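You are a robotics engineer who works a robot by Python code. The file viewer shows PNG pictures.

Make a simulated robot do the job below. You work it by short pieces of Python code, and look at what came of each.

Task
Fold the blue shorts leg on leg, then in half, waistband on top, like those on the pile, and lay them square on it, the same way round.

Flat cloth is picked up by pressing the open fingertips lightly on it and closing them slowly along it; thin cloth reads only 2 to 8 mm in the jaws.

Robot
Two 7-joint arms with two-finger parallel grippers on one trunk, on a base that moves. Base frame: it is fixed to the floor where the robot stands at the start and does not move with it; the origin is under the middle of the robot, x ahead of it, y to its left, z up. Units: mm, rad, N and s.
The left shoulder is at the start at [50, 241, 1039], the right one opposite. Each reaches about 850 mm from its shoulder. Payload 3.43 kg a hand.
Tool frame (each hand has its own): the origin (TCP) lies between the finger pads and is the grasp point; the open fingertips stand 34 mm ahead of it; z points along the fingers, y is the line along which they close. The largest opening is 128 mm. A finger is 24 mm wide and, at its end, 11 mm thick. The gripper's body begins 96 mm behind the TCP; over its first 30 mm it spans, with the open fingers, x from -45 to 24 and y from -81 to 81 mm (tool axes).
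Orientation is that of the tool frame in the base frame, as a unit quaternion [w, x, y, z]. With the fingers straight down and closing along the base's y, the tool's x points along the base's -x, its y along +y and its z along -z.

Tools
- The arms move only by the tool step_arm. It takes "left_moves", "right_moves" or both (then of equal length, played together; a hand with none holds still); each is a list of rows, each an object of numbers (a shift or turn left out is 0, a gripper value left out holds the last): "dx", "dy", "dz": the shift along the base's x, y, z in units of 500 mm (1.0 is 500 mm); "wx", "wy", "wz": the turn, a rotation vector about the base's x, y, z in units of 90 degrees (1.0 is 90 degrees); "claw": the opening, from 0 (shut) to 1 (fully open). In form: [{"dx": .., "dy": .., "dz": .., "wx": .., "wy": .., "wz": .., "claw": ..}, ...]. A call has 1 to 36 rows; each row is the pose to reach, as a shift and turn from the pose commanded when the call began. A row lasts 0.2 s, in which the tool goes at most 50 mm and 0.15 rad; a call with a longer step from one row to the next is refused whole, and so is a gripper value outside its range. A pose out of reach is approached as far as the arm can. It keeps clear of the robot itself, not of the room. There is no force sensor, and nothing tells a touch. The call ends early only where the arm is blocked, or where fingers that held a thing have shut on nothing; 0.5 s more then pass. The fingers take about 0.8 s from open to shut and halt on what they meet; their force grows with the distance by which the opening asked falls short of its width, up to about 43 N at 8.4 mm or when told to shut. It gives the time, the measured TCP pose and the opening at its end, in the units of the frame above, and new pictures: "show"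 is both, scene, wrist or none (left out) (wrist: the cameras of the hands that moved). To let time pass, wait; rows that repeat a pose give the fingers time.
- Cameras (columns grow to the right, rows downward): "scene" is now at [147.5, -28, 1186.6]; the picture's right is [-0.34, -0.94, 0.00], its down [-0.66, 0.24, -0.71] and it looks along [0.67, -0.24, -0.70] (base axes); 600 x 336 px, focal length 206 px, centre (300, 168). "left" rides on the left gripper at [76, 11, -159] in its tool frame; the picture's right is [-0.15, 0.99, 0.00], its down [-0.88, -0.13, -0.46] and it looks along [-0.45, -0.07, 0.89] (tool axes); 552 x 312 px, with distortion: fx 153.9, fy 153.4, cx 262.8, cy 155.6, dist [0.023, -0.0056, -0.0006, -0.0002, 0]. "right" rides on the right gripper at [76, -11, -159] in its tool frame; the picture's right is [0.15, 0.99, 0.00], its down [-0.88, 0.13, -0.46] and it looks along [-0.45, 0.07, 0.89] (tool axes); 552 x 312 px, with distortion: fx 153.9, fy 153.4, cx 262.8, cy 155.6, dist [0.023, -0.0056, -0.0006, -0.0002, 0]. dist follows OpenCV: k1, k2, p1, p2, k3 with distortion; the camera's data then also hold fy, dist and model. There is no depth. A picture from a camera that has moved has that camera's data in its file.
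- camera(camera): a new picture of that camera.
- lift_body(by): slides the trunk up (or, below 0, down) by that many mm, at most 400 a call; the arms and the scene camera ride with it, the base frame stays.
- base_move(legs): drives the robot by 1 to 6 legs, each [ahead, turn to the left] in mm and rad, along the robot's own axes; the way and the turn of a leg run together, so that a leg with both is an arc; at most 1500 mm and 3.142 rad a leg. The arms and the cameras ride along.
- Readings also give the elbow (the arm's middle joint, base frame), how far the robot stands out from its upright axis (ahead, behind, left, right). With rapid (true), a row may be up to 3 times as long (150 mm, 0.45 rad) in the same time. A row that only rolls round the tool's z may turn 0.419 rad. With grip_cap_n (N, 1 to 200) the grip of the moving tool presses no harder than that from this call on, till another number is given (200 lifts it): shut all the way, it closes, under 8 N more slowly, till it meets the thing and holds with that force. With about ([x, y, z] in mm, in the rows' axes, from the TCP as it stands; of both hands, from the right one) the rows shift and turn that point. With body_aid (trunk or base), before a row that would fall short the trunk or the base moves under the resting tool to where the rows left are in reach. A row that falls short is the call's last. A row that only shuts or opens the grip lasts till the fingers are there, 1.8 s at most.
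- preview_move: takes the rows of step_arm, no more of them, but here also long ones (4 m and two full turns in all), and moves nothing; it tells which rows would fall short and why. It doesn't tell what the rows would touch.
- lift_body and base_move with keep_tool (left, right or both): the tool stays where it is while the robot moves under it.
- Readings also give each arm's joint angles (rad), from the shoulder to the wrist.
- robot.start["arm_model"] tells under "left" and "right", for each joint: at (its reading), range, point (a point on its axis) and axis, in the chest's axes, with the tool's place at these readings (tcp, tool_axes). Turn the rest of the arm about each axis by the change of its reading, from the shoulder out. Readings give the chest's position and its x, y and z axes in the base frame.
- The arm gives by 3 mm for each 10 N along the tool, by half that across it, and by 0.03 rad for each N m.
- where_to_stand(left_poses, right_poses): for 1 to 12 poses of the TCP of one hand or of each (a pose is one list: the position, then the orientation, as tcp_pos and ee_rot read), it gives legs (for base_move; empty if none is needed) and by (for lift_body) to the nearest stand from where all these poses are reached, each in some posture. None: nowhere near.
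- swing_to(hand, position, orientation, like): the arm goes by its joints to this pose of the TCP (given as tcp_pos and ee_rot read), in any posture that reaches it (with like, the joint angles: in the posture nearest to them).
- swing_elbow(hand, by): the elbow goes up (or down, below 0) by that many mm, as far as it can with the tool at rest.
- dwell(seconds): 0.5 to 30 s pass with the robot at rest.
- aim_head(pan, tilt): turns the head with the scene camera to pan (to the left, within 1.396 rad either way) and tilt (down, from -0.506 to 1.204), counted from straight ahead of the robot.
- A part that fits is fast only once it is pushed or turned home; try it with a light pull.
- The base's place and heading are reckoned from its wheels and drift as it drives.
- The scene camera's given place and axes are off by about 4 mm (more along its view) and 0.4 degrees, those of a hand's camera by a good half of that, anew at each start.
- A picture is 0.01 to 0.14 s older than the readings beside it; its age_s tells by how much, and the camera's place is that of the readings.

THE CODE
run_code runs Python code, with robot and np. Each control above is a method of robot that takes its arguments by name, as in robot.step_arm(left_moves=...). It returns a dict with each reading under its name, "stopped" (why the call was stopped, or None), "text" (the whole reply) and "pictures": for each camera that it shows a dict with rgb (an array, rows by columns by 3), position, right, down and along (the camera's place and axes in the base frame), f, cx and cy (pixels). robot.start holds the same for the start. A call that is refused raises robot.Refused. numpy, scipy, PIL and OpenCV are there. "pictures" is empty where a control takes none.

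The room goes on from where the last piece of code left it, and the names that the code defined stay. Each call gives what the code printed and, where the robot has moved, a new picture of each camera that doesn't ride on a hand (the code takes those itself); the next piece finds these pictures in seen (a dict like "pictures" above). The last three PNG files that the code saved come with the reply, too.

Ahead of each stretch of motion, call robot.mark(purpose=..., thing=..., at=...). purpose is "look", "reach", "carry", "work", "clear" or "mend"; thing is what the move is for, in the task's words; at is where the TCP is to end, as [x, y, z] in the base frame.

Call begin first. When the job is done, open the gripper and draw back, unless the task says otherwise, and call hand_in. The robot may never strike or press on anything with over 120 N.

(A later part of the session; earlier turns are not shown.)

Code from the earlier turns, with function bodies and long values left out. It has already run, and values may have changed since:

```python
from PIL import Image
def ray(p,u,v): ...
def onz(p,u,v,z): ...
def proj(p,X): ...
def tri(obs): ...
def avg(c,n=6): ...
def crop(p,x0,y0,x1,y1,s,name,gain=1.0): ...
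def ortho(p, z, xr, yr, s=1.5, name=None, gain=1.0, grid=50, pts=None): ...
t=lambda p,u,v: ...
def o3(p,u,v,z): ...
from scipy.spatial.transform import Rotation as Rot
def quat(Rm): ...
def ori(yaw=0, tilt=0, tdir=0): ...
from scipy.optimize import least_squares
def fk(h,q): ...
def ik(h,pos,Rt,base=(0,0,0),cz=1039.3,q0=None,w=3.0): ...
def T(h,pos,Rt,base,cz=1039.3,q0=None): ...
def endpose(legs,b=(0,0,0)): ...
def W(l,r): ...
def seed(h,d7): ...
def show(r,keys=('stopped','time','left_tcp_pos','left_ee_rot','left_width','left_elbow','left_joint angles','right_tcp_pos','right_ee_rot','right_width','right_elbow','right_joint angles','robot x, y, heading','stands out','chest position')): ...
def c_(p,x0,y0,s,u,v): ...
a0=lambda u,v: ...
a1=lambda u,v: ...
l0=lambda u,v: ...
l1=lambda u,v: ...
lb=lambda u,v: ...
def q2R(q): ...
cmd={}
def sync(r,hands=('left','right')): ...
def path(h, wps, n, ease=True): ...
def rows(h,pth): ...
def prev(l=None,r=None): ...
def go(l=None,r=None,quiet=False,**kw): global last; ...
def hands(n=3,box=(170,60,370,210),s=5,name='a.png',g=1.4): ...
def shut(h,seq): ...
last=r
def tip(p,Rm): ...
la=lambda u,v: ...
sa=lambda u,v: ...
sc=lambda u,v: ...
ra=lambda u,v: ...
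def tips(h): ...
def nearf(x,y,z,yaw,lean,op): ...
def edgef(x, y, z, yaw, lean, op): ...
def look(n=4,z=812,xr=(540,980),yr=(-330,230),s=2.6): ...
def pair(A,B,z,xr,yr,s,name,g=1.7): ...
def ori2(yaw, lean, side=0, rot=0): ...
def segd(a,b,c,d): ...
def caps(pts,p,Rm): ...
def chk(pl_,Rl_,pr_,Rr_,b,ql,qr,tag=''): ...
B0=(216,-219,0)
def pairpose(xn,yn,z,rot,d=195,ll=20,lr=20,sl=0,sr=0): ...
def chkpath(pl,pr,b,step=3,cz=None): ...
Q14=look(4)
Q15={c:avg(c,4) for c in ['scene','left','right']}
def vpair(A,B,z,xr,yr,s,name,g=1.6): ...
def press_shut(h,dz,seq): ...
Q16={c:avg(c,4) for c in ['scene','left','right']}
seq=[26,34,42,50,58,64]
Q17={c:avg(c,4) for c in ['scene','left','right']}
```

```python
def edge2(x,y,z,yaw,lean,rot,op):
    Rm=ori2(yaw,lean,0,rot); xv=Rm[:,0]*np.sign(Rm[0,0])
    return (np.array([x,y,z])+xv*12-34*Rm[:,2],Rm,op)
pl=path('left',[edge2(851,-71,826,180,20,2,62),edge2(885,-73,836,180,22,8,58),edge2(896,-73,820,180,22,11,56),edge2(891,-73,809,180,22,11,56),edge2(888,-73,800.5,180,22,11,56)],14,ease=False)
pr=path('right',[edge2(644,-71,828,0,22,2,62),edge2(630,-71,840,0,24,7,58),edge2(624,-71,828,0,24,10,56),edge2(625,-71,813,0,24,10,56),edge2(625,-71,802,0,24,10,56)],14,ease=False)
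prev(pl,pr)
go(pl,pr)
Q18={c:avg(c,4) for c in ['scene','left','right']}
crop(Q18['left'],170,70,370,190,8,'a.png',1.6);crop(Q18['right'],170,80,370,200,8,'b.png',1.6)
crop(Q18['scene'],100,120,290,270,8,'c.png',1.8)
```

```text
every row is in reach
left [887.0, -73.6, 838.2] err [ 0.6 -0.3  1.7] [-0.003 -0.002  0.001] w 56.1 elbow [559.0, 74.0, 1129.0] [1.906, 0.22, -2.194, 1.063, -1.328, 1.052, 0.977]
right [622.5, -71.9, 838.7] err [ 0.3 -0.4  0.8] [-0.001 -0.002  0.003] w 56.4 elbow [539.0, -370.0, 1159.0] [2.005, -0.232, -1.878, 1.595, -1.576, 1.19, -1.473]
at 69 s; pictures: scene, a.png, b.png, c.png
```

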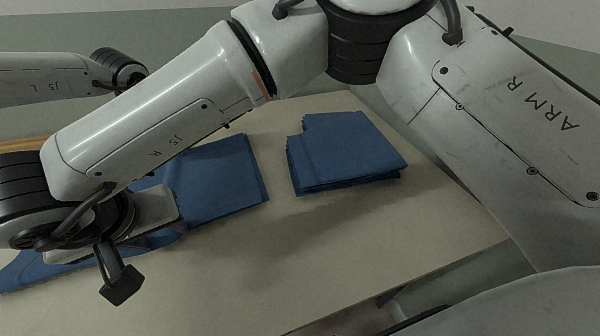

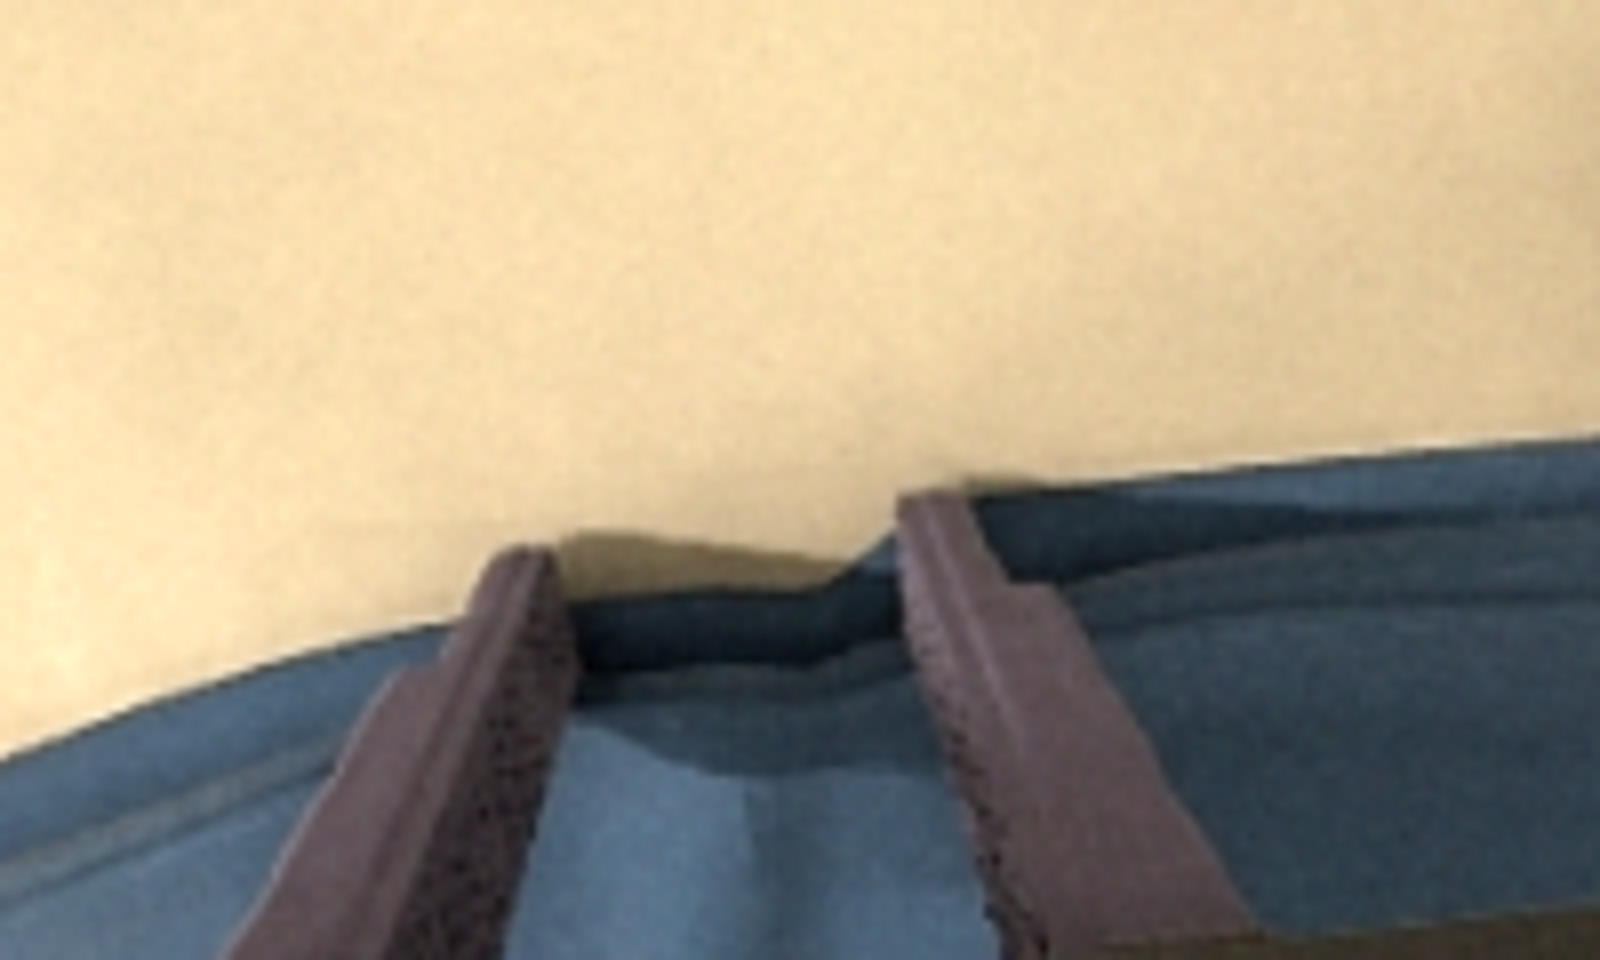

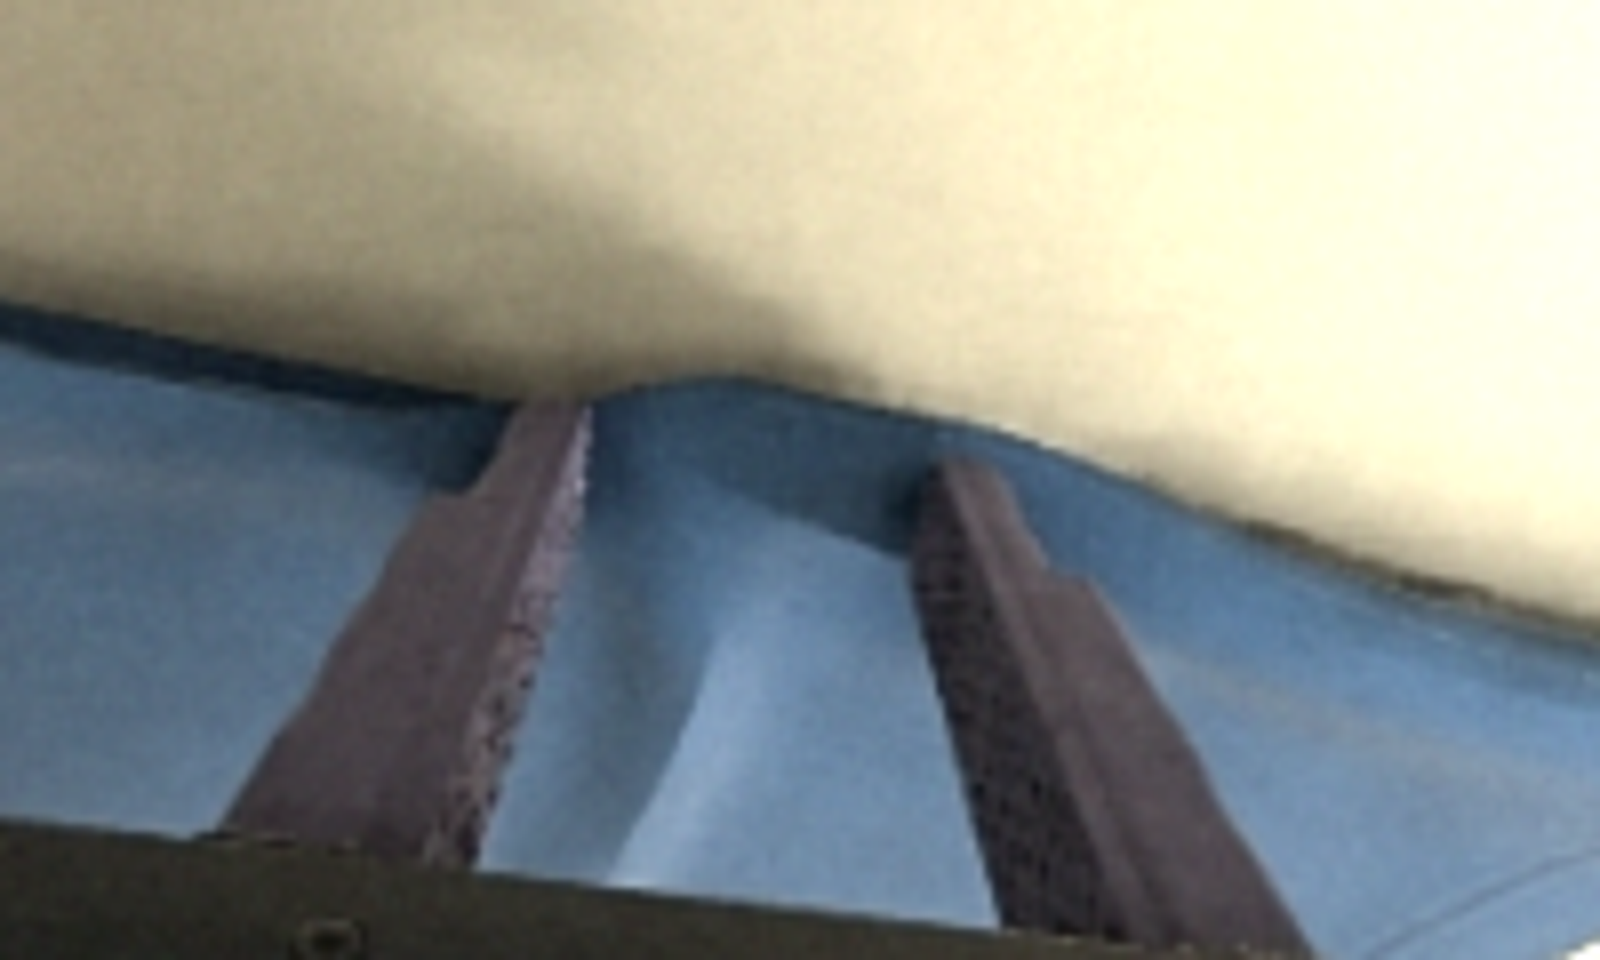

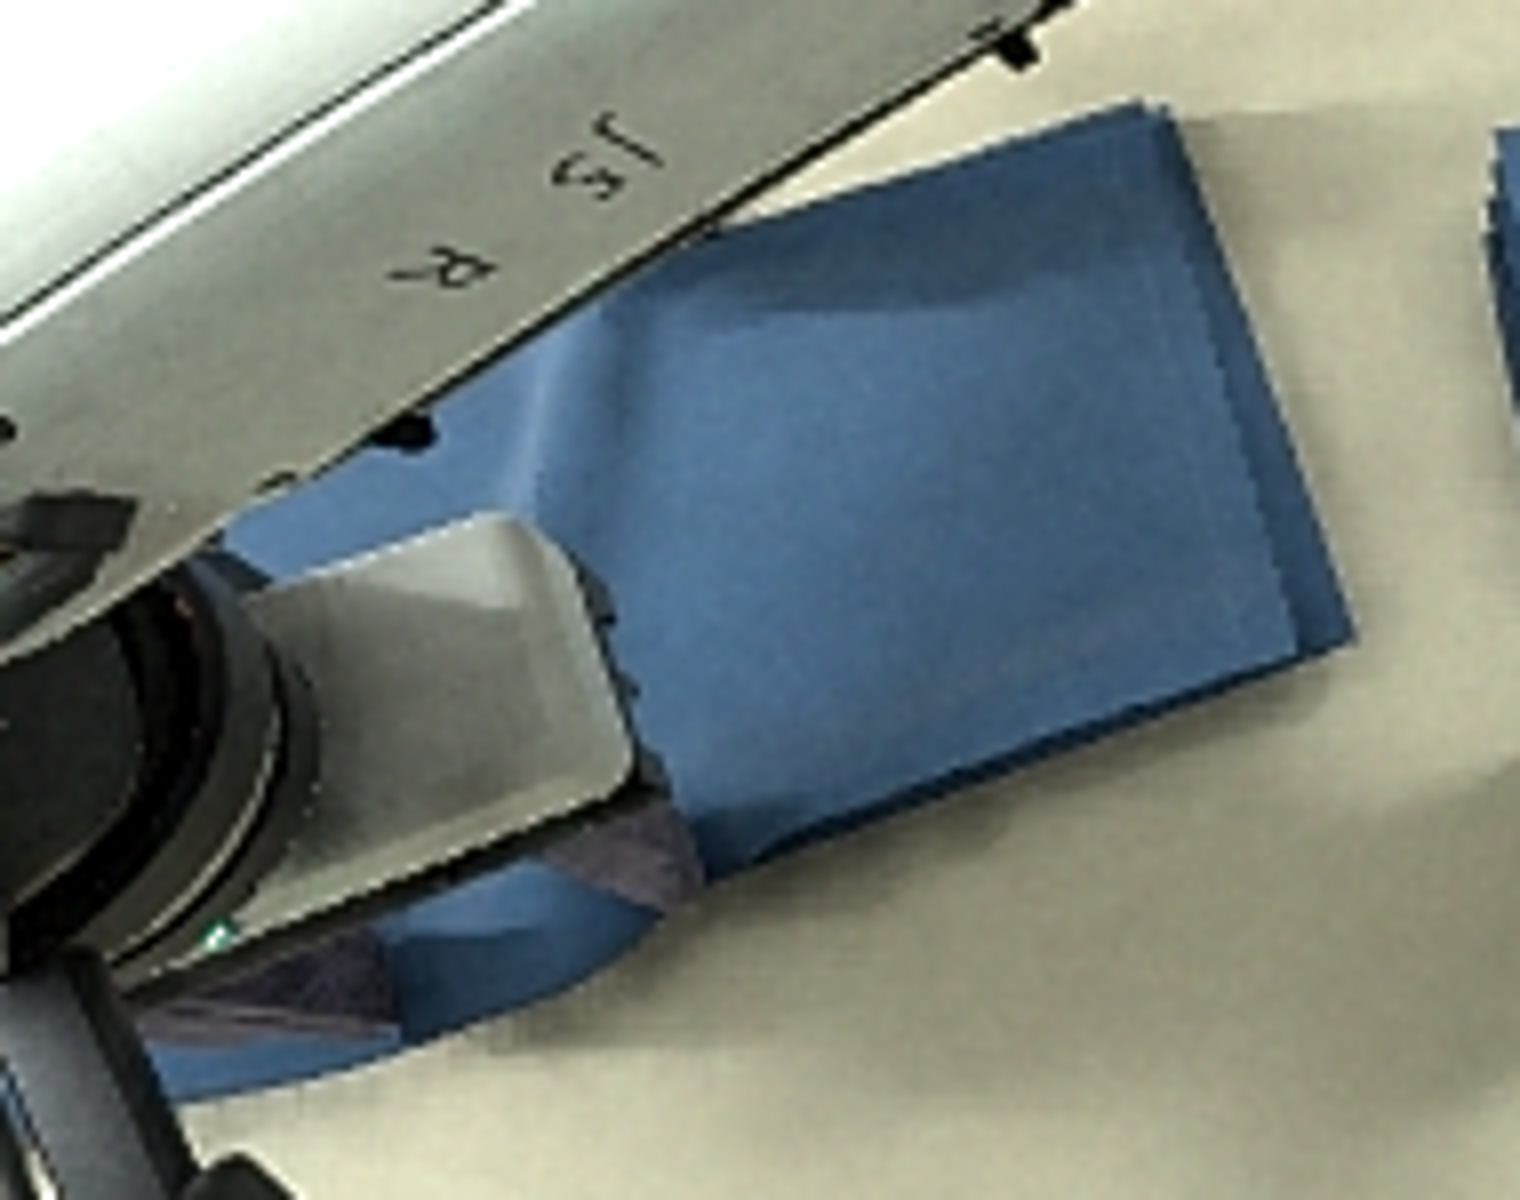

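```python
seq=[56,50,44,38,32,26]
go(press_shut('left',0,seq),press_shut('right',-1.5,seq))
Q19={c:avg(c,4) for c in ['scene','left','right']}
vpair(Q18['left'],Q19['left'],806,(770,960),(-320,230),2.8,'a.png')
vpair(Q18['right'],Q19['right'],806,(580,770),(-320,230),2.8,'b.png')
crop(Q19['scene'],100,120,290,270,8,'c.png',1.8)
```

```text
left [886.3, -73.7, 838.2] err [-0.1 -0.4  1.7] [-0.004 -0.001 -0.001] w 25.7 elbow [559.0, 75.0, 1128.0] [1.906, 0.223, -2.192, 1.066, -1.328, 1.052, 0.976]
right [622.2, -71.0, 838.6] err [0.  0.5 2.2] [ 0.002 -0.002 -0.   ] w 25.4 elbow [539.0, -369.0, 1158.0] [2.004, -0.234, -1.878, 1.592, -1.576, 1.19, -1.471]
at 73 s; pictures: scene, a.png, b.png, c.png
```

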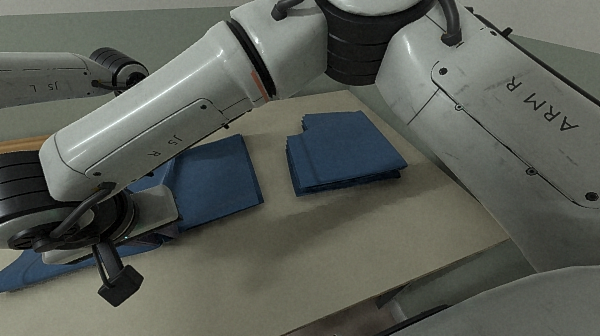

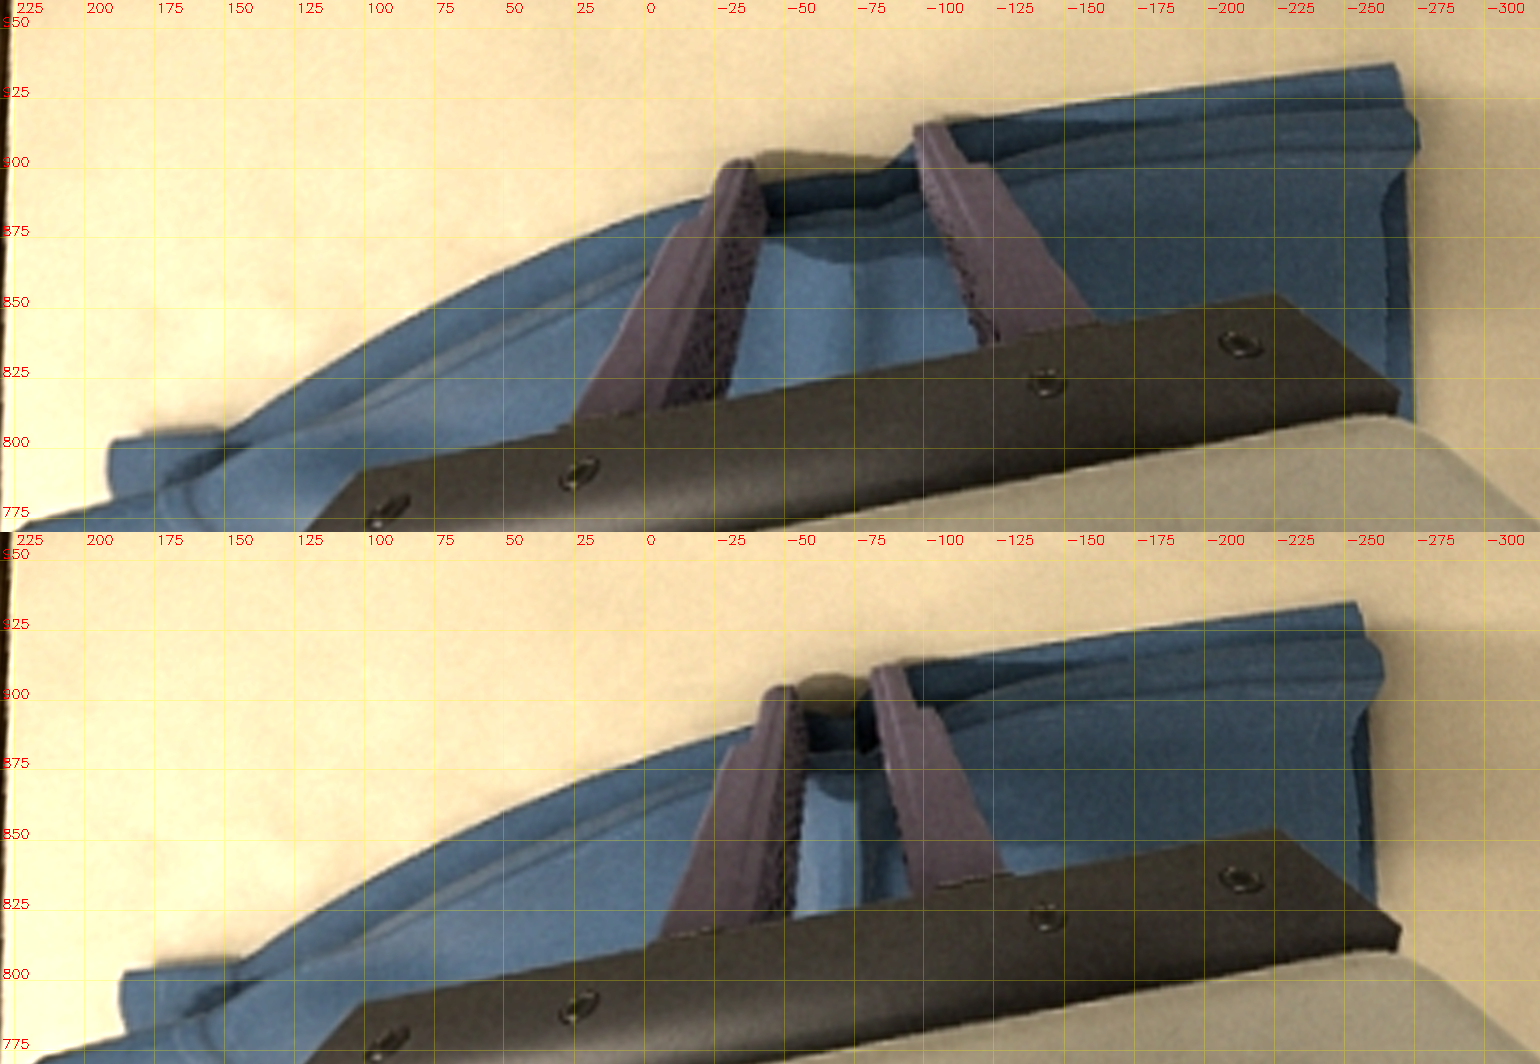

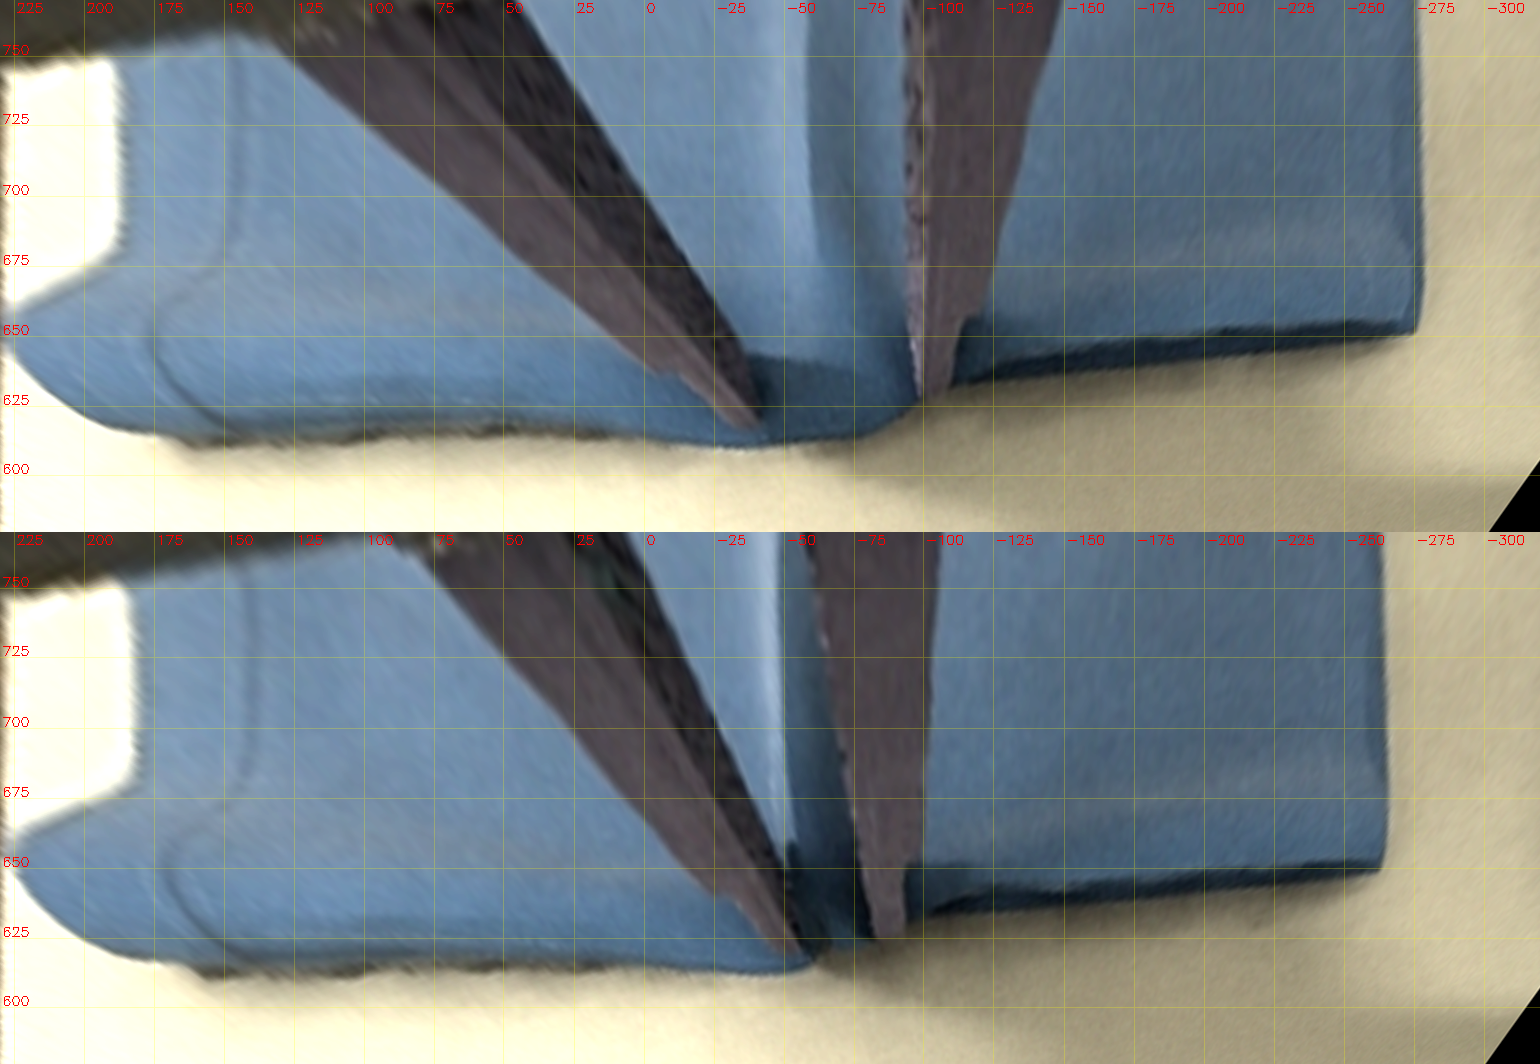

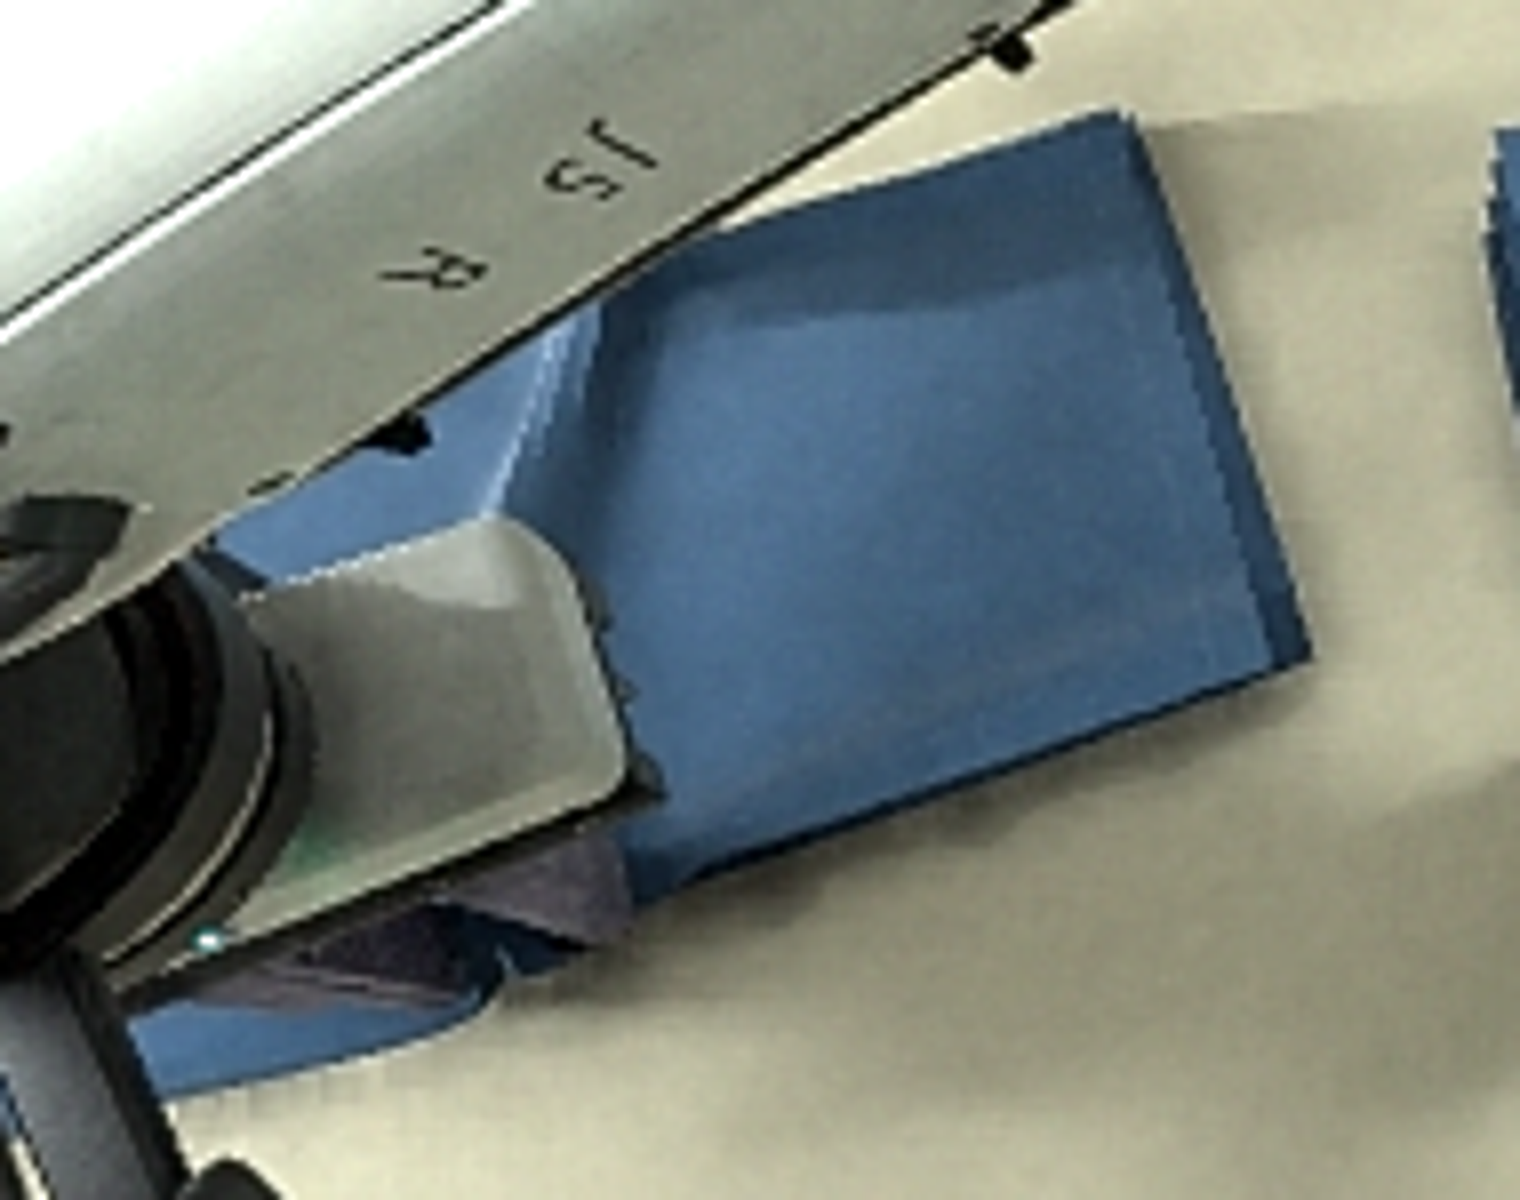

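```python
seq=[20,14,7,0]
go(shut('left',seq),shut('right',seq))
Q20={c:avg(c,4) for c in ['scene','left','right']}
crop(Q20['left'],170,70,370,190,8,'a.png',1.6);crop(Q20['right'],170,80,370,200,8,'b.png',1.6)
crop(Q20['scene'],100,120,290,270,8,'c.png',1.8)
```

```text
left [886.7, -73.7, 838.6] err [ 0.3 -0.4  2.1] [-0.003  0.006  0.001] w 3.4 elbow [559.0, 73.0, 1128.0] [1.902, 0.218, -2.189, 1.054, -1.321, 1.061, 0.967]
right [621.9, -71.6, 838.6] err [-0.3 -0.1  2.2] [ 0.001 -0.006 -0.003] w 8.7 elbow [538.0, -370.0, 1159.0] [2.007, -0.236, -1.878, 1.597, -1.58, 1.19, -1.464]
at 79 s; pictures: scene, a.png, b.png, c.png
```

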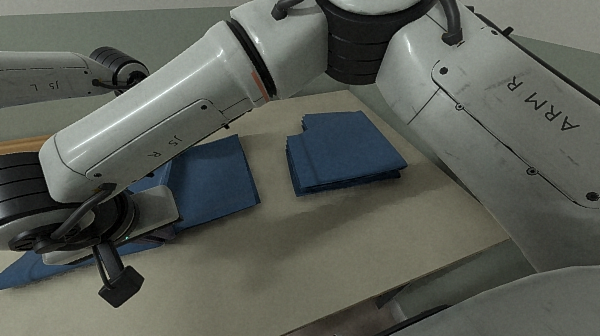

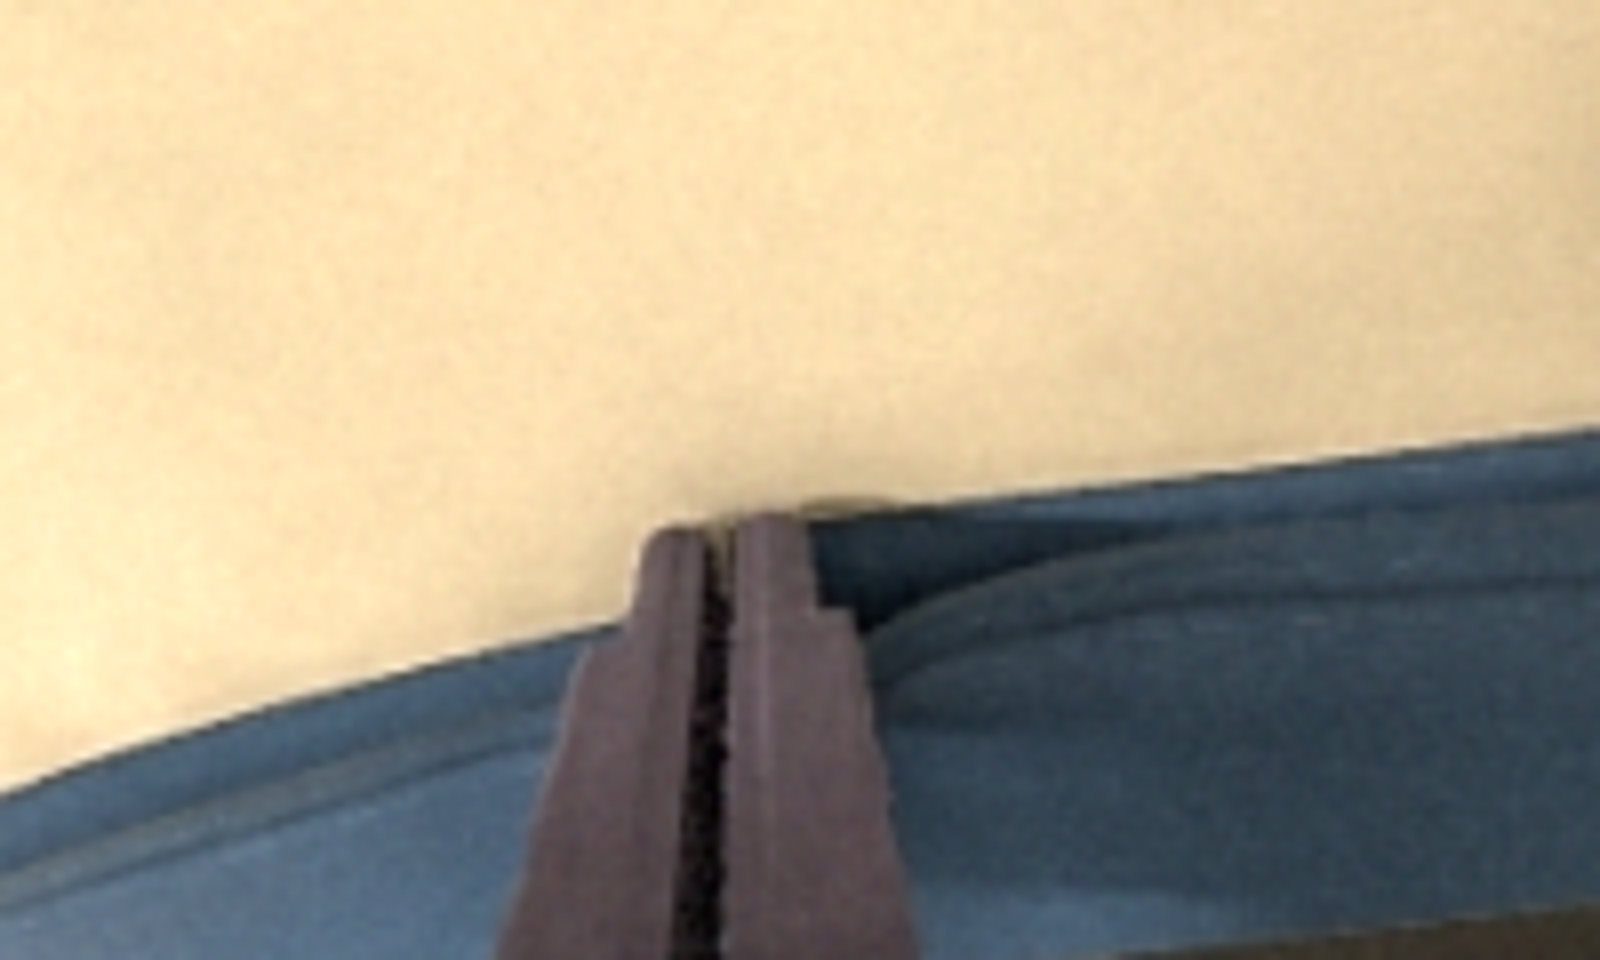

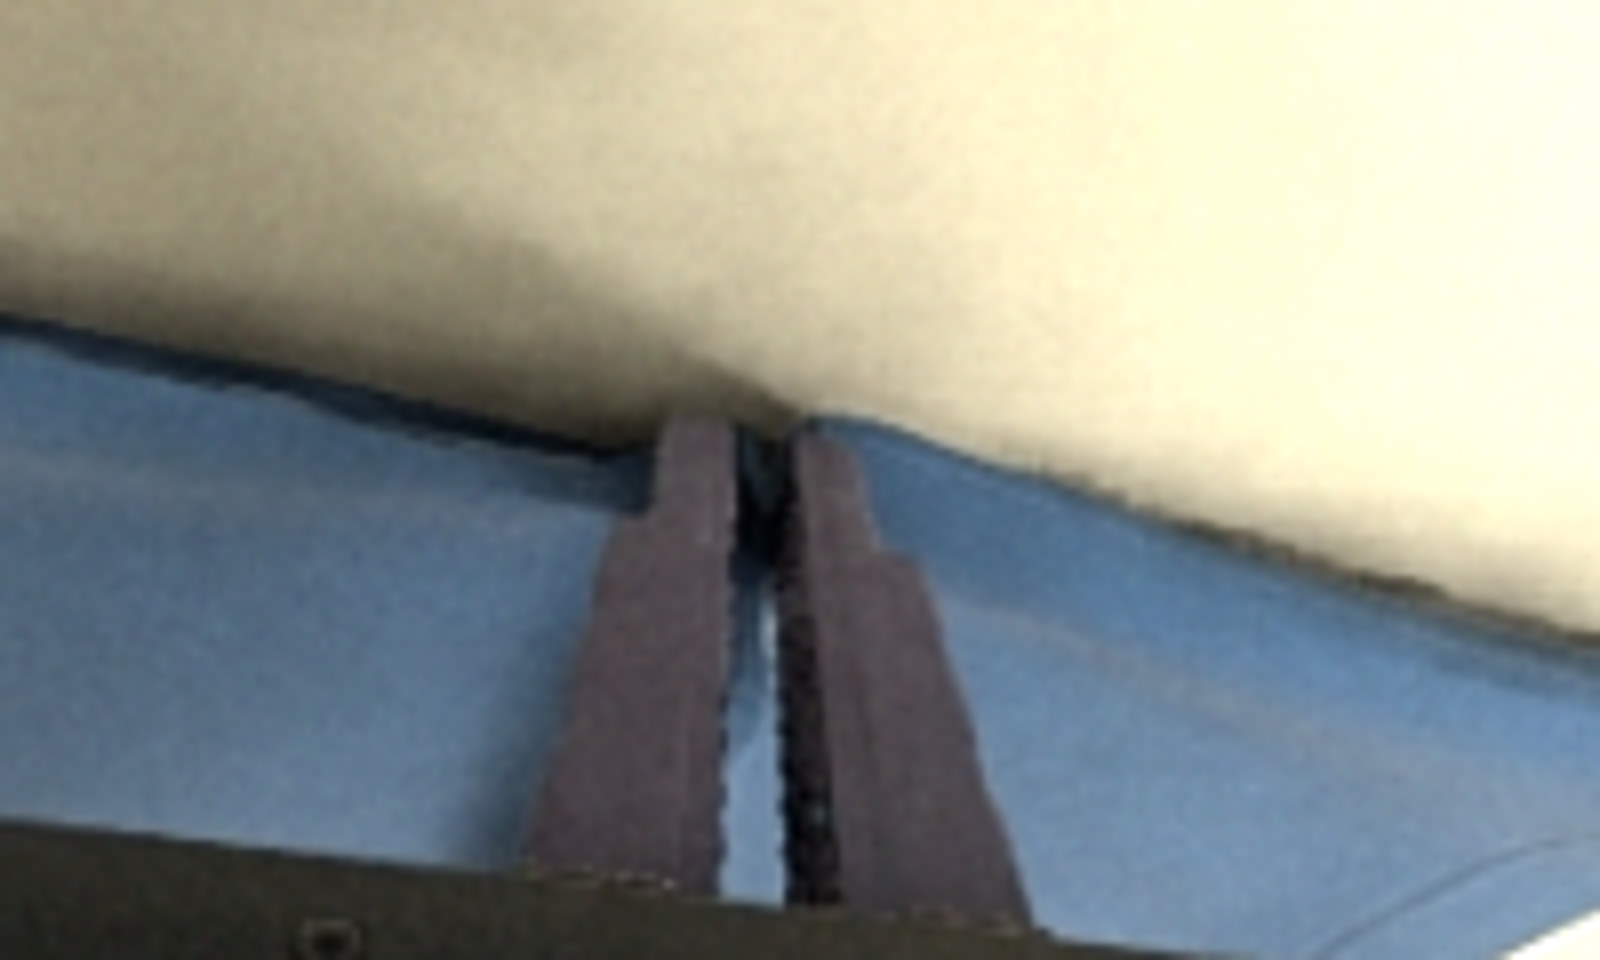

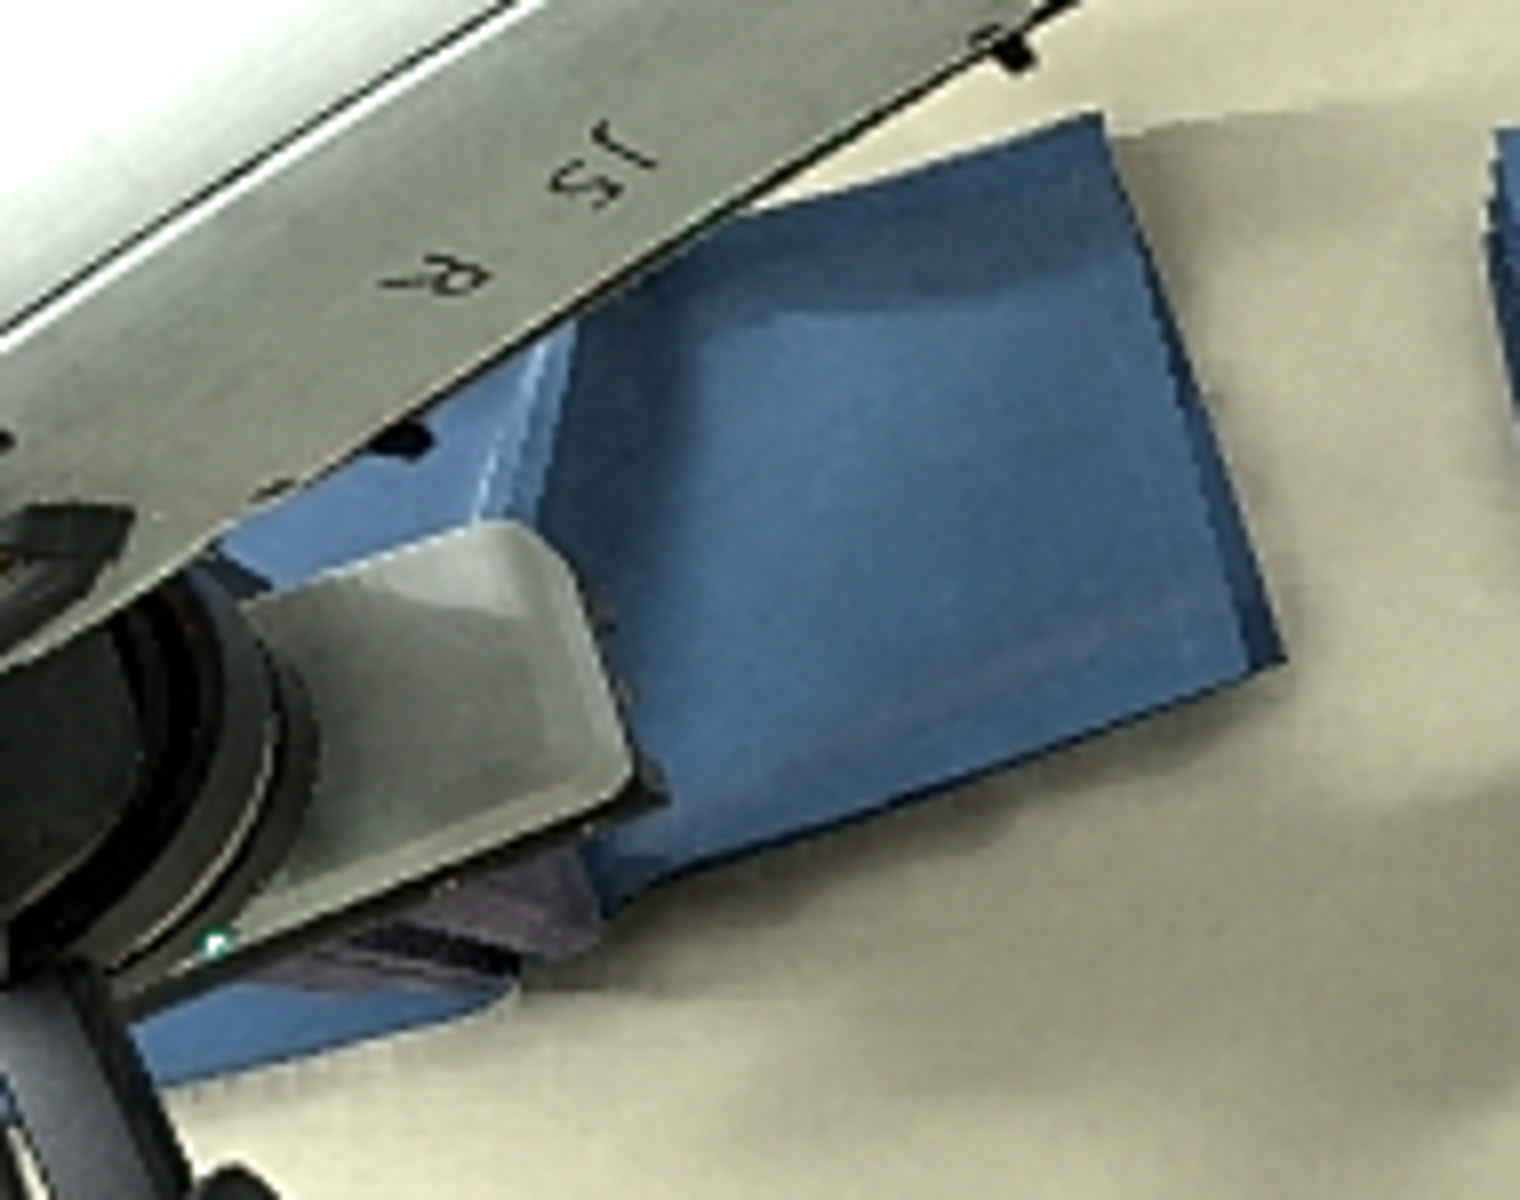

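```python
def pair2(x,y,z,rot,ll=22,lr=24,sl=0,sr=0,d=262,dz=0):
    Z=Rot.from_euler('z',rot,degrees=True).as_matrix()
    Rl=Z@Rot.from_euler('x',-sl,degrees=True).as_matrix()@ori2(180,ll,0,11)
    Rr=Z@Rot.from_euler('x',-sr,degrees=True).as_matrix()@ori2(0,lr,0,10)
    gr=np.array([x,y,z],float); gl=gr+Z@np.array([d,-2,dz])
    return gl-22*Rl[:,2],Rl,gr-22*Rr[:,2],Rr
print(pair2(631,-70,818.5,0,d=264)[::2])
def preimage(x,y,rot,hd,b=(216,-219)):
    v=Rot.from_euler('z',-hd).as_matrix()[:2,:2]@(np.array([x,y])-b)+b
    return v[0],v[1],rot-np.degrees(hd)
for hd,ys in ((-0.6,-350),(-0.7,-360),(-0.8,-380)):
    ql=np.array(last['left_joint angles']); qr=np.array(last['right_joint angles'])
    x,y,rt=preimage(640,ys,-6,hd); print('HD',hd,x,y,rt)
    for f in (0.3,0.65,1):
        ql,qr=chk(*pair2(631+(x-631)*f*f,-70+(y+70)*f*f,818+(1112-818)*f,rt*f*f,22+4*f,24,0,0),B0,ql,qr,'lift')
    B=(216,-219,hd)
    for a in [(634,-410,1055,-6,26,22,8),(627,-475,1005,-6,26,20,14),(621,-535,950,-6,26,16,20),(615,-584,880,-6,26,12,25)]:
        ql,qr=chk(*pair2(*a),B,ql,qr,'lay%d'%a[2])
```

```text
(array([886.91007167, -73.57252277, 838.8980448 ]), array([622.18773721, -71.55383969, 838.59800007]))
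HD -0.6 639.9104647364532 -87.71055683367288 28.37746770784939
lift err 0 0 gap 49 fore fore qL [ 2.04  0.23 -2.15  1.04 -1.27  1.2   0.95] qR [ 2.11 -0.16 -1.72  1.56 -1.45  1.31 -1.64] elbR [ 527. -391. 1193.]
lift err 0 0 gap 18 fore body qL [ 2.16  0.2  -2.13  0.85 -1.22  1.41  0.93] qR [ 2.2  -0.08 -1.56  1.45 -1.33  1.44 -1.96] elbR [ 513. -416. 1222.]
lift err 0 0 gap -3 fore body qL [ 2.23  0.09 -2.16  0.45 -1.22  1.68  0.9 ] qR [ 2.26 -0.04 -1.39  1.21 -1.22  1.59 -2.43] elbR [ 502. -428. 1239.]
lay1055 err 0 0 gap 47 fore body qL [ 2.17  0.12 -2.12  0.63 -1.19  1.49  1.11] qR [ 2.15  0.13 -1.46  1.42 -1.27  1.53 -2.45] elbR [ 323. -610. 1210.]
lay1005 err 0 0 gap 69 fore body qL [ 2.06  0.04 -2.1   0.57 -1.18  1.35  1.2 ] qR [ 2.05  0.29 -1.52  1.53 -1.32  1.49 -2.53] elbR [ 303. -655. 1179.]
lay950 err 0 0 gap 77 fore body qL [ 1.92 -0.06 -2.09  0.45 -1.18  1.21  1.25] qR [ 1.95  0.39 -1.58  1.53 -1.35  1.47 -2.65] elbR [ 290. -683. 1148.]
lay880 err 0 0 gap 75 fore body qL [ 1.73 -0.21 -2.08  0.21 -1.17  1.08  1.21] qR [ 1.84  0.45 -1.66  1.51 -1.41  1.42 -2.76] elbR [ 283. -700. 1114.]
HD -0.7 631.1277813091375 -53.69444901833188 34.10704565915762
lift err 0 0 gap 50 fore fore qL [ 2.05  0.24 -2.15  1.05 -1.27  1.2   0.95] qR [ 2.11 -0.17 -1.72  1.55 -1.45  1.31 -1.65] elbR [ 526. -389. 1193.]
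lift err 0 0 gap 25 fore body qL [ 2.19  0.26 -2.15  0.92 -1.22  1.41  0.97] qR [ 2.2  -0.11 -1.54  1.41 -1.33  1.44 -2.  ] elbR [ 513. -405. 1219.]
lift err 0 0 gap 21 fore body qL [ 2.31  0.25 -2.21  0.68 -1.23  1.67  1.02] qR [ 2.25 -0.13 -1.37  1.12 -1.22  1.58 -2.53] elbR [ 500. -400. 1235.]
lay1055 err 0 0 gap 67 fore body qL [ 2.26  0.31 -2.18  0.87 -1.21  1.47  1.22] qR [ 2.14  0.01 -1.44  1.31 -1.27  1.52 -2.53] elbR [ 308. -591. 1208.]
lay1005 err 0 0 gap 87 fore body qL [ 2.15  0.24 -2.16  0.84 -1.21  1.32  1.33] qR [ 2.03  0.16 -1.5   1.42 -1.31  1.47 -2.6 ] elbR [ 291. -636. 1179.]
lay950 err 0 0 gap 95 fore body qL [ 2.02  0.17 -2.15  0.78 -1.22  1.15  1.41] qR [ 1.94  0.25 -1.57  1.42 -1.35  1.46 -2.72] elbR [ 280. -663. 1148.]
lay880 err 0 0 gap 97 fore con qL [ 1.86  0.09 -2.15  0.7  -1.25  0.98  1.48] qR [ 1.82  0.3  -1.65  1.38 -1.4   1.42 -2.83] elbR [ 276. -680. 1114.]
HD -0.8 626.8979753980213 -27.010797663495964 39.836623610465864
lift err 0 0 gap 51 fore fore qL [ 2.05  0.25 -2.16  1.06 -1.27  1.2   0.96] qR [ 2.11 -0.17 -1.72  1.55 -1.45  1.31 -1.66] elbR [ 526. -387. 1192.]
lift err 0 0 gap 30 fore body qL [ 2.2   0.3  -2.17  0.95 -1.23  1.41  0.99] qR [ 2.19 -0.14 -1.54  1.38 -1.33  1.43 -2.04] elbR [ 513. -398. 1216.]
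lift err 0 0 gap 35 fore body qL [ 2.36  0.36 -2.25  0.78 -1.25  1.68  1.08] qR [ 2.24 -0.21 -1.35  1.01 -1.22  1.57 -2.65] elbR [ 497. -377. 1229.]
lay1055 err 0 0 gap 79 fore body qL [ 2.35  0.47 -2.23  1.04 -1.25  1.47  1.3 ] qR [ 2.14 -0.11 -1.41  1.2  -1.26  1.51 -2.61] elbR [ 294. -570. 1206.]
lay1005 err 0 0 gap 98 fore body qL [ 2.23  0.41 -2.21  1.03 -1.25  1.31  1.42] qR [ 2.03  0.03 -1.48  1.3  -1.3   1.46 -2.68] elbR [ 279. -615. 1178.]
lay950 err 0 0 gap 101 fore con qL [ 2.1   0.35 -2.2   0.99 -1.27  1.13  1.52] qR [ 1.93  0.11 -1.55  1.29 -1.34  1.45 -2.8 ] elbR [ 271. -640. 1148.]
lay880 err 0 0 gap 97 fore con qL [ 1.95  0.28 -2.21  0.94 -1.31  0.95  1.61] qR [ 1.81  0.15 -1.63  1.24 -1.38  1.42 -2.91] elbR [ 269. -656. 1112.]
at 79 s; pictures: none, as the robot has not moved
```

```python
def ik_el(h,pos,Rt,base,ez,q0,cz=1039.3):
    Rb=Rot.from_euler('z',base[2]).as_matrix(); o=np.array([base[0],base[1],cz])
    pl_=Rb.T@(np.array(pos,float)-o); Rl_=Rb.T@Rt
    def f(q):
        p,Rm,pts=fk(h,q); return np.r_[p-pl_,200*Rot.from_matrix(Rm@Rl_.T).as_rotvec(),0.2*(pts[3][2]+cz-ez)]
    s=least_squares(f,q0); p,Rm,pts=fk(h,s.x); return s.x,(Rb@pts[3]+o)
def pair3(x,y,z,rot,ll=22,lr=24,sl=0,sr=0,yl=11,yr=10,d=262,dz=0):
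    Z=Rot.from_euler('z',rot,degrees=True).as_matrix()
    Rl=Z@Rot.from_euler('x',-sl,degrees=True).as_matrix()@ori2(180,ll,0,yl)
    Rr=Z@Rot.from_euler('x',-sr,degrees=True).as_matrix()@ori2(0,lr,0,yr)
    gr=np.array([x,y,z],float); gl=gr+Z@np.array([d,-2,dz])
    return gl-22*Rl[:,2],Rl,gr-22*Rr[:,2],Rr
for hd in (-0.7,-0.8):
  for lr in (5,15):
    _,_,p,Rm=pair3(615,-584,880,-6,lr=lr,yr=2)
    for ez in (1120,1160,1200,1230):
        q,e=ik_el('right',p,Rm,(216,-219,hd),ez,np.array([1.9,0.2,-1.7,1.3,-1.3,1.4,-2.8]))
        print(hd,lr,e.round(0),q.round(2))
for hd in (-0.7,-0.75,-0.8):
    for sl in (10,15,20,25):
        p,Rm,_,_=pair3(615,-584,880,-6,ll=26,sl=sl,yl=3)
        q,e,pts=ik('left',p,Rm,(216,-219,hd),q0=np.array([1.9,0.1,-2.15,0.7,-1.25,1,1.4])); print(hd,sl,round(e),q.round(2))
```

```text
-0.7 5 [ 302. -657. 1120.] [ 1.84  0.19 -1.68  1.21 -1.33  1.53 -2.76]
-0.7 5 [ 298. -641. 1160.] [ 1.99  0.15 -1.94  1.21 -1.1   1.38 -2.81]
-0.7 5 [ 300. -610. 1200.] [ 2.15  0.06 -2.22  1.21 -0.81  1.23 -2.93]
-0.7 5 [ 307. -565. 1230.] [ 2.29 -0.08 -2.51  1.21 -0.45  1.11 -3.1 ]
-0.7 15 [ 267. -684. 1120.] [ 1.85  0.33 -1.68  1.46 -1.43  1.35 -2.64]
-0.7 15 [ 263. -670. 1160.] [ 2.    0.3  -1.9   1.46 -1.25  1.2  -2.67]
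-0.7 15 [ 263. -644. 1200.] [ 2.16  0.23 -2.13  1.46 -1.04  1.05 -2.75]
-0.7 15 [ 267. -614. 1230.] [ 2.28  0.14 -2.32  1.46 -0.81  0.93 -2.86]
-0.8 5 [ 296. -629. 1120.] [ 1.84  0.02 -1.69  1.05 -1.3   1.52 -2.85]
-0.8 5 [ 294. -610. 1160.] [ 2.   -0.02 -1.98  1.05 -1.02  1.37 -2.92]
-0.8 5 [ 299. -571. 1200.] [ 2.17 -0.13 -2.33  1.05 -0.61  1.22 -3.07]
-0.8 5 [ 317. -497. 1223.] [ 2.33 -0.38 -2.8   1.06  0.02  1.13 -3.38]
-0.8 15 [ 259. -662. 1120.] [ 1.84  0.18 -1.67  1.33 -1.41  1.34 -2.72]
-0.8 15 [ 257. -646. 1160.] [ 1.99  0.15 -1.9   1.33 -1.2   1.19 -2.76]
-0.8 15 [ 259. -618. 1200.] [ 2.15  0.07 -2.14  1.33 -0.93  1.04 -2.86]
-0.8 15 [ 265. -581. 1230.] [ 2.28 -0.03 -2.36  1.33 -0.63  0.91 -3.01]
-0.7 10 5 [ 1.73 -0.19 -2.14  0.15 -1.24  1.23  1.04]
-0.7 15 0 [ 1.81 -0.04 -2.15  0.45 -1.24  1.12  1.19]
-0.7 20 0 [ 1.86  0.07 -2.15  0.67 -1.26  1.    1.32]
-0.7 25 0 [ 1.89  0.15 -2.16  0.82 -1.28  0.89  1.41]
-0.75 10 0 [ 1.8  -0.04 -2.17  0.39 -1.25  1.21  1.16]
-0.75 15 0 [ 1.87  0.08 -2.18  0.64 -1.26  1.09  1.29]
-0.75 20 0 [ 1.91  0.17 -2.19  0.81 -1.28  0.98  1.39]
-0.75 25 0 [ 1.93  0.24 -2.19  0.93 -1.31  0.87  1.47]
-0.8 10 0 [ 1.87  0.09 -2.21  0.61 -1.26  1.18  1.27]
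-0.8 15 0 [ 1.92  0.18 -2.22  0.78 -1.28  1.07  1.37]
-0.8 20 0 [ 1.95  0.26 -2.22  0.92 -1.31  0.96  1.45]
-0.8 25 0 [ 1.97  0.33 -2.23  1.03 -1.34  0.86  1.53]
at 79 s; pictures: none, as the robot has not moved
```

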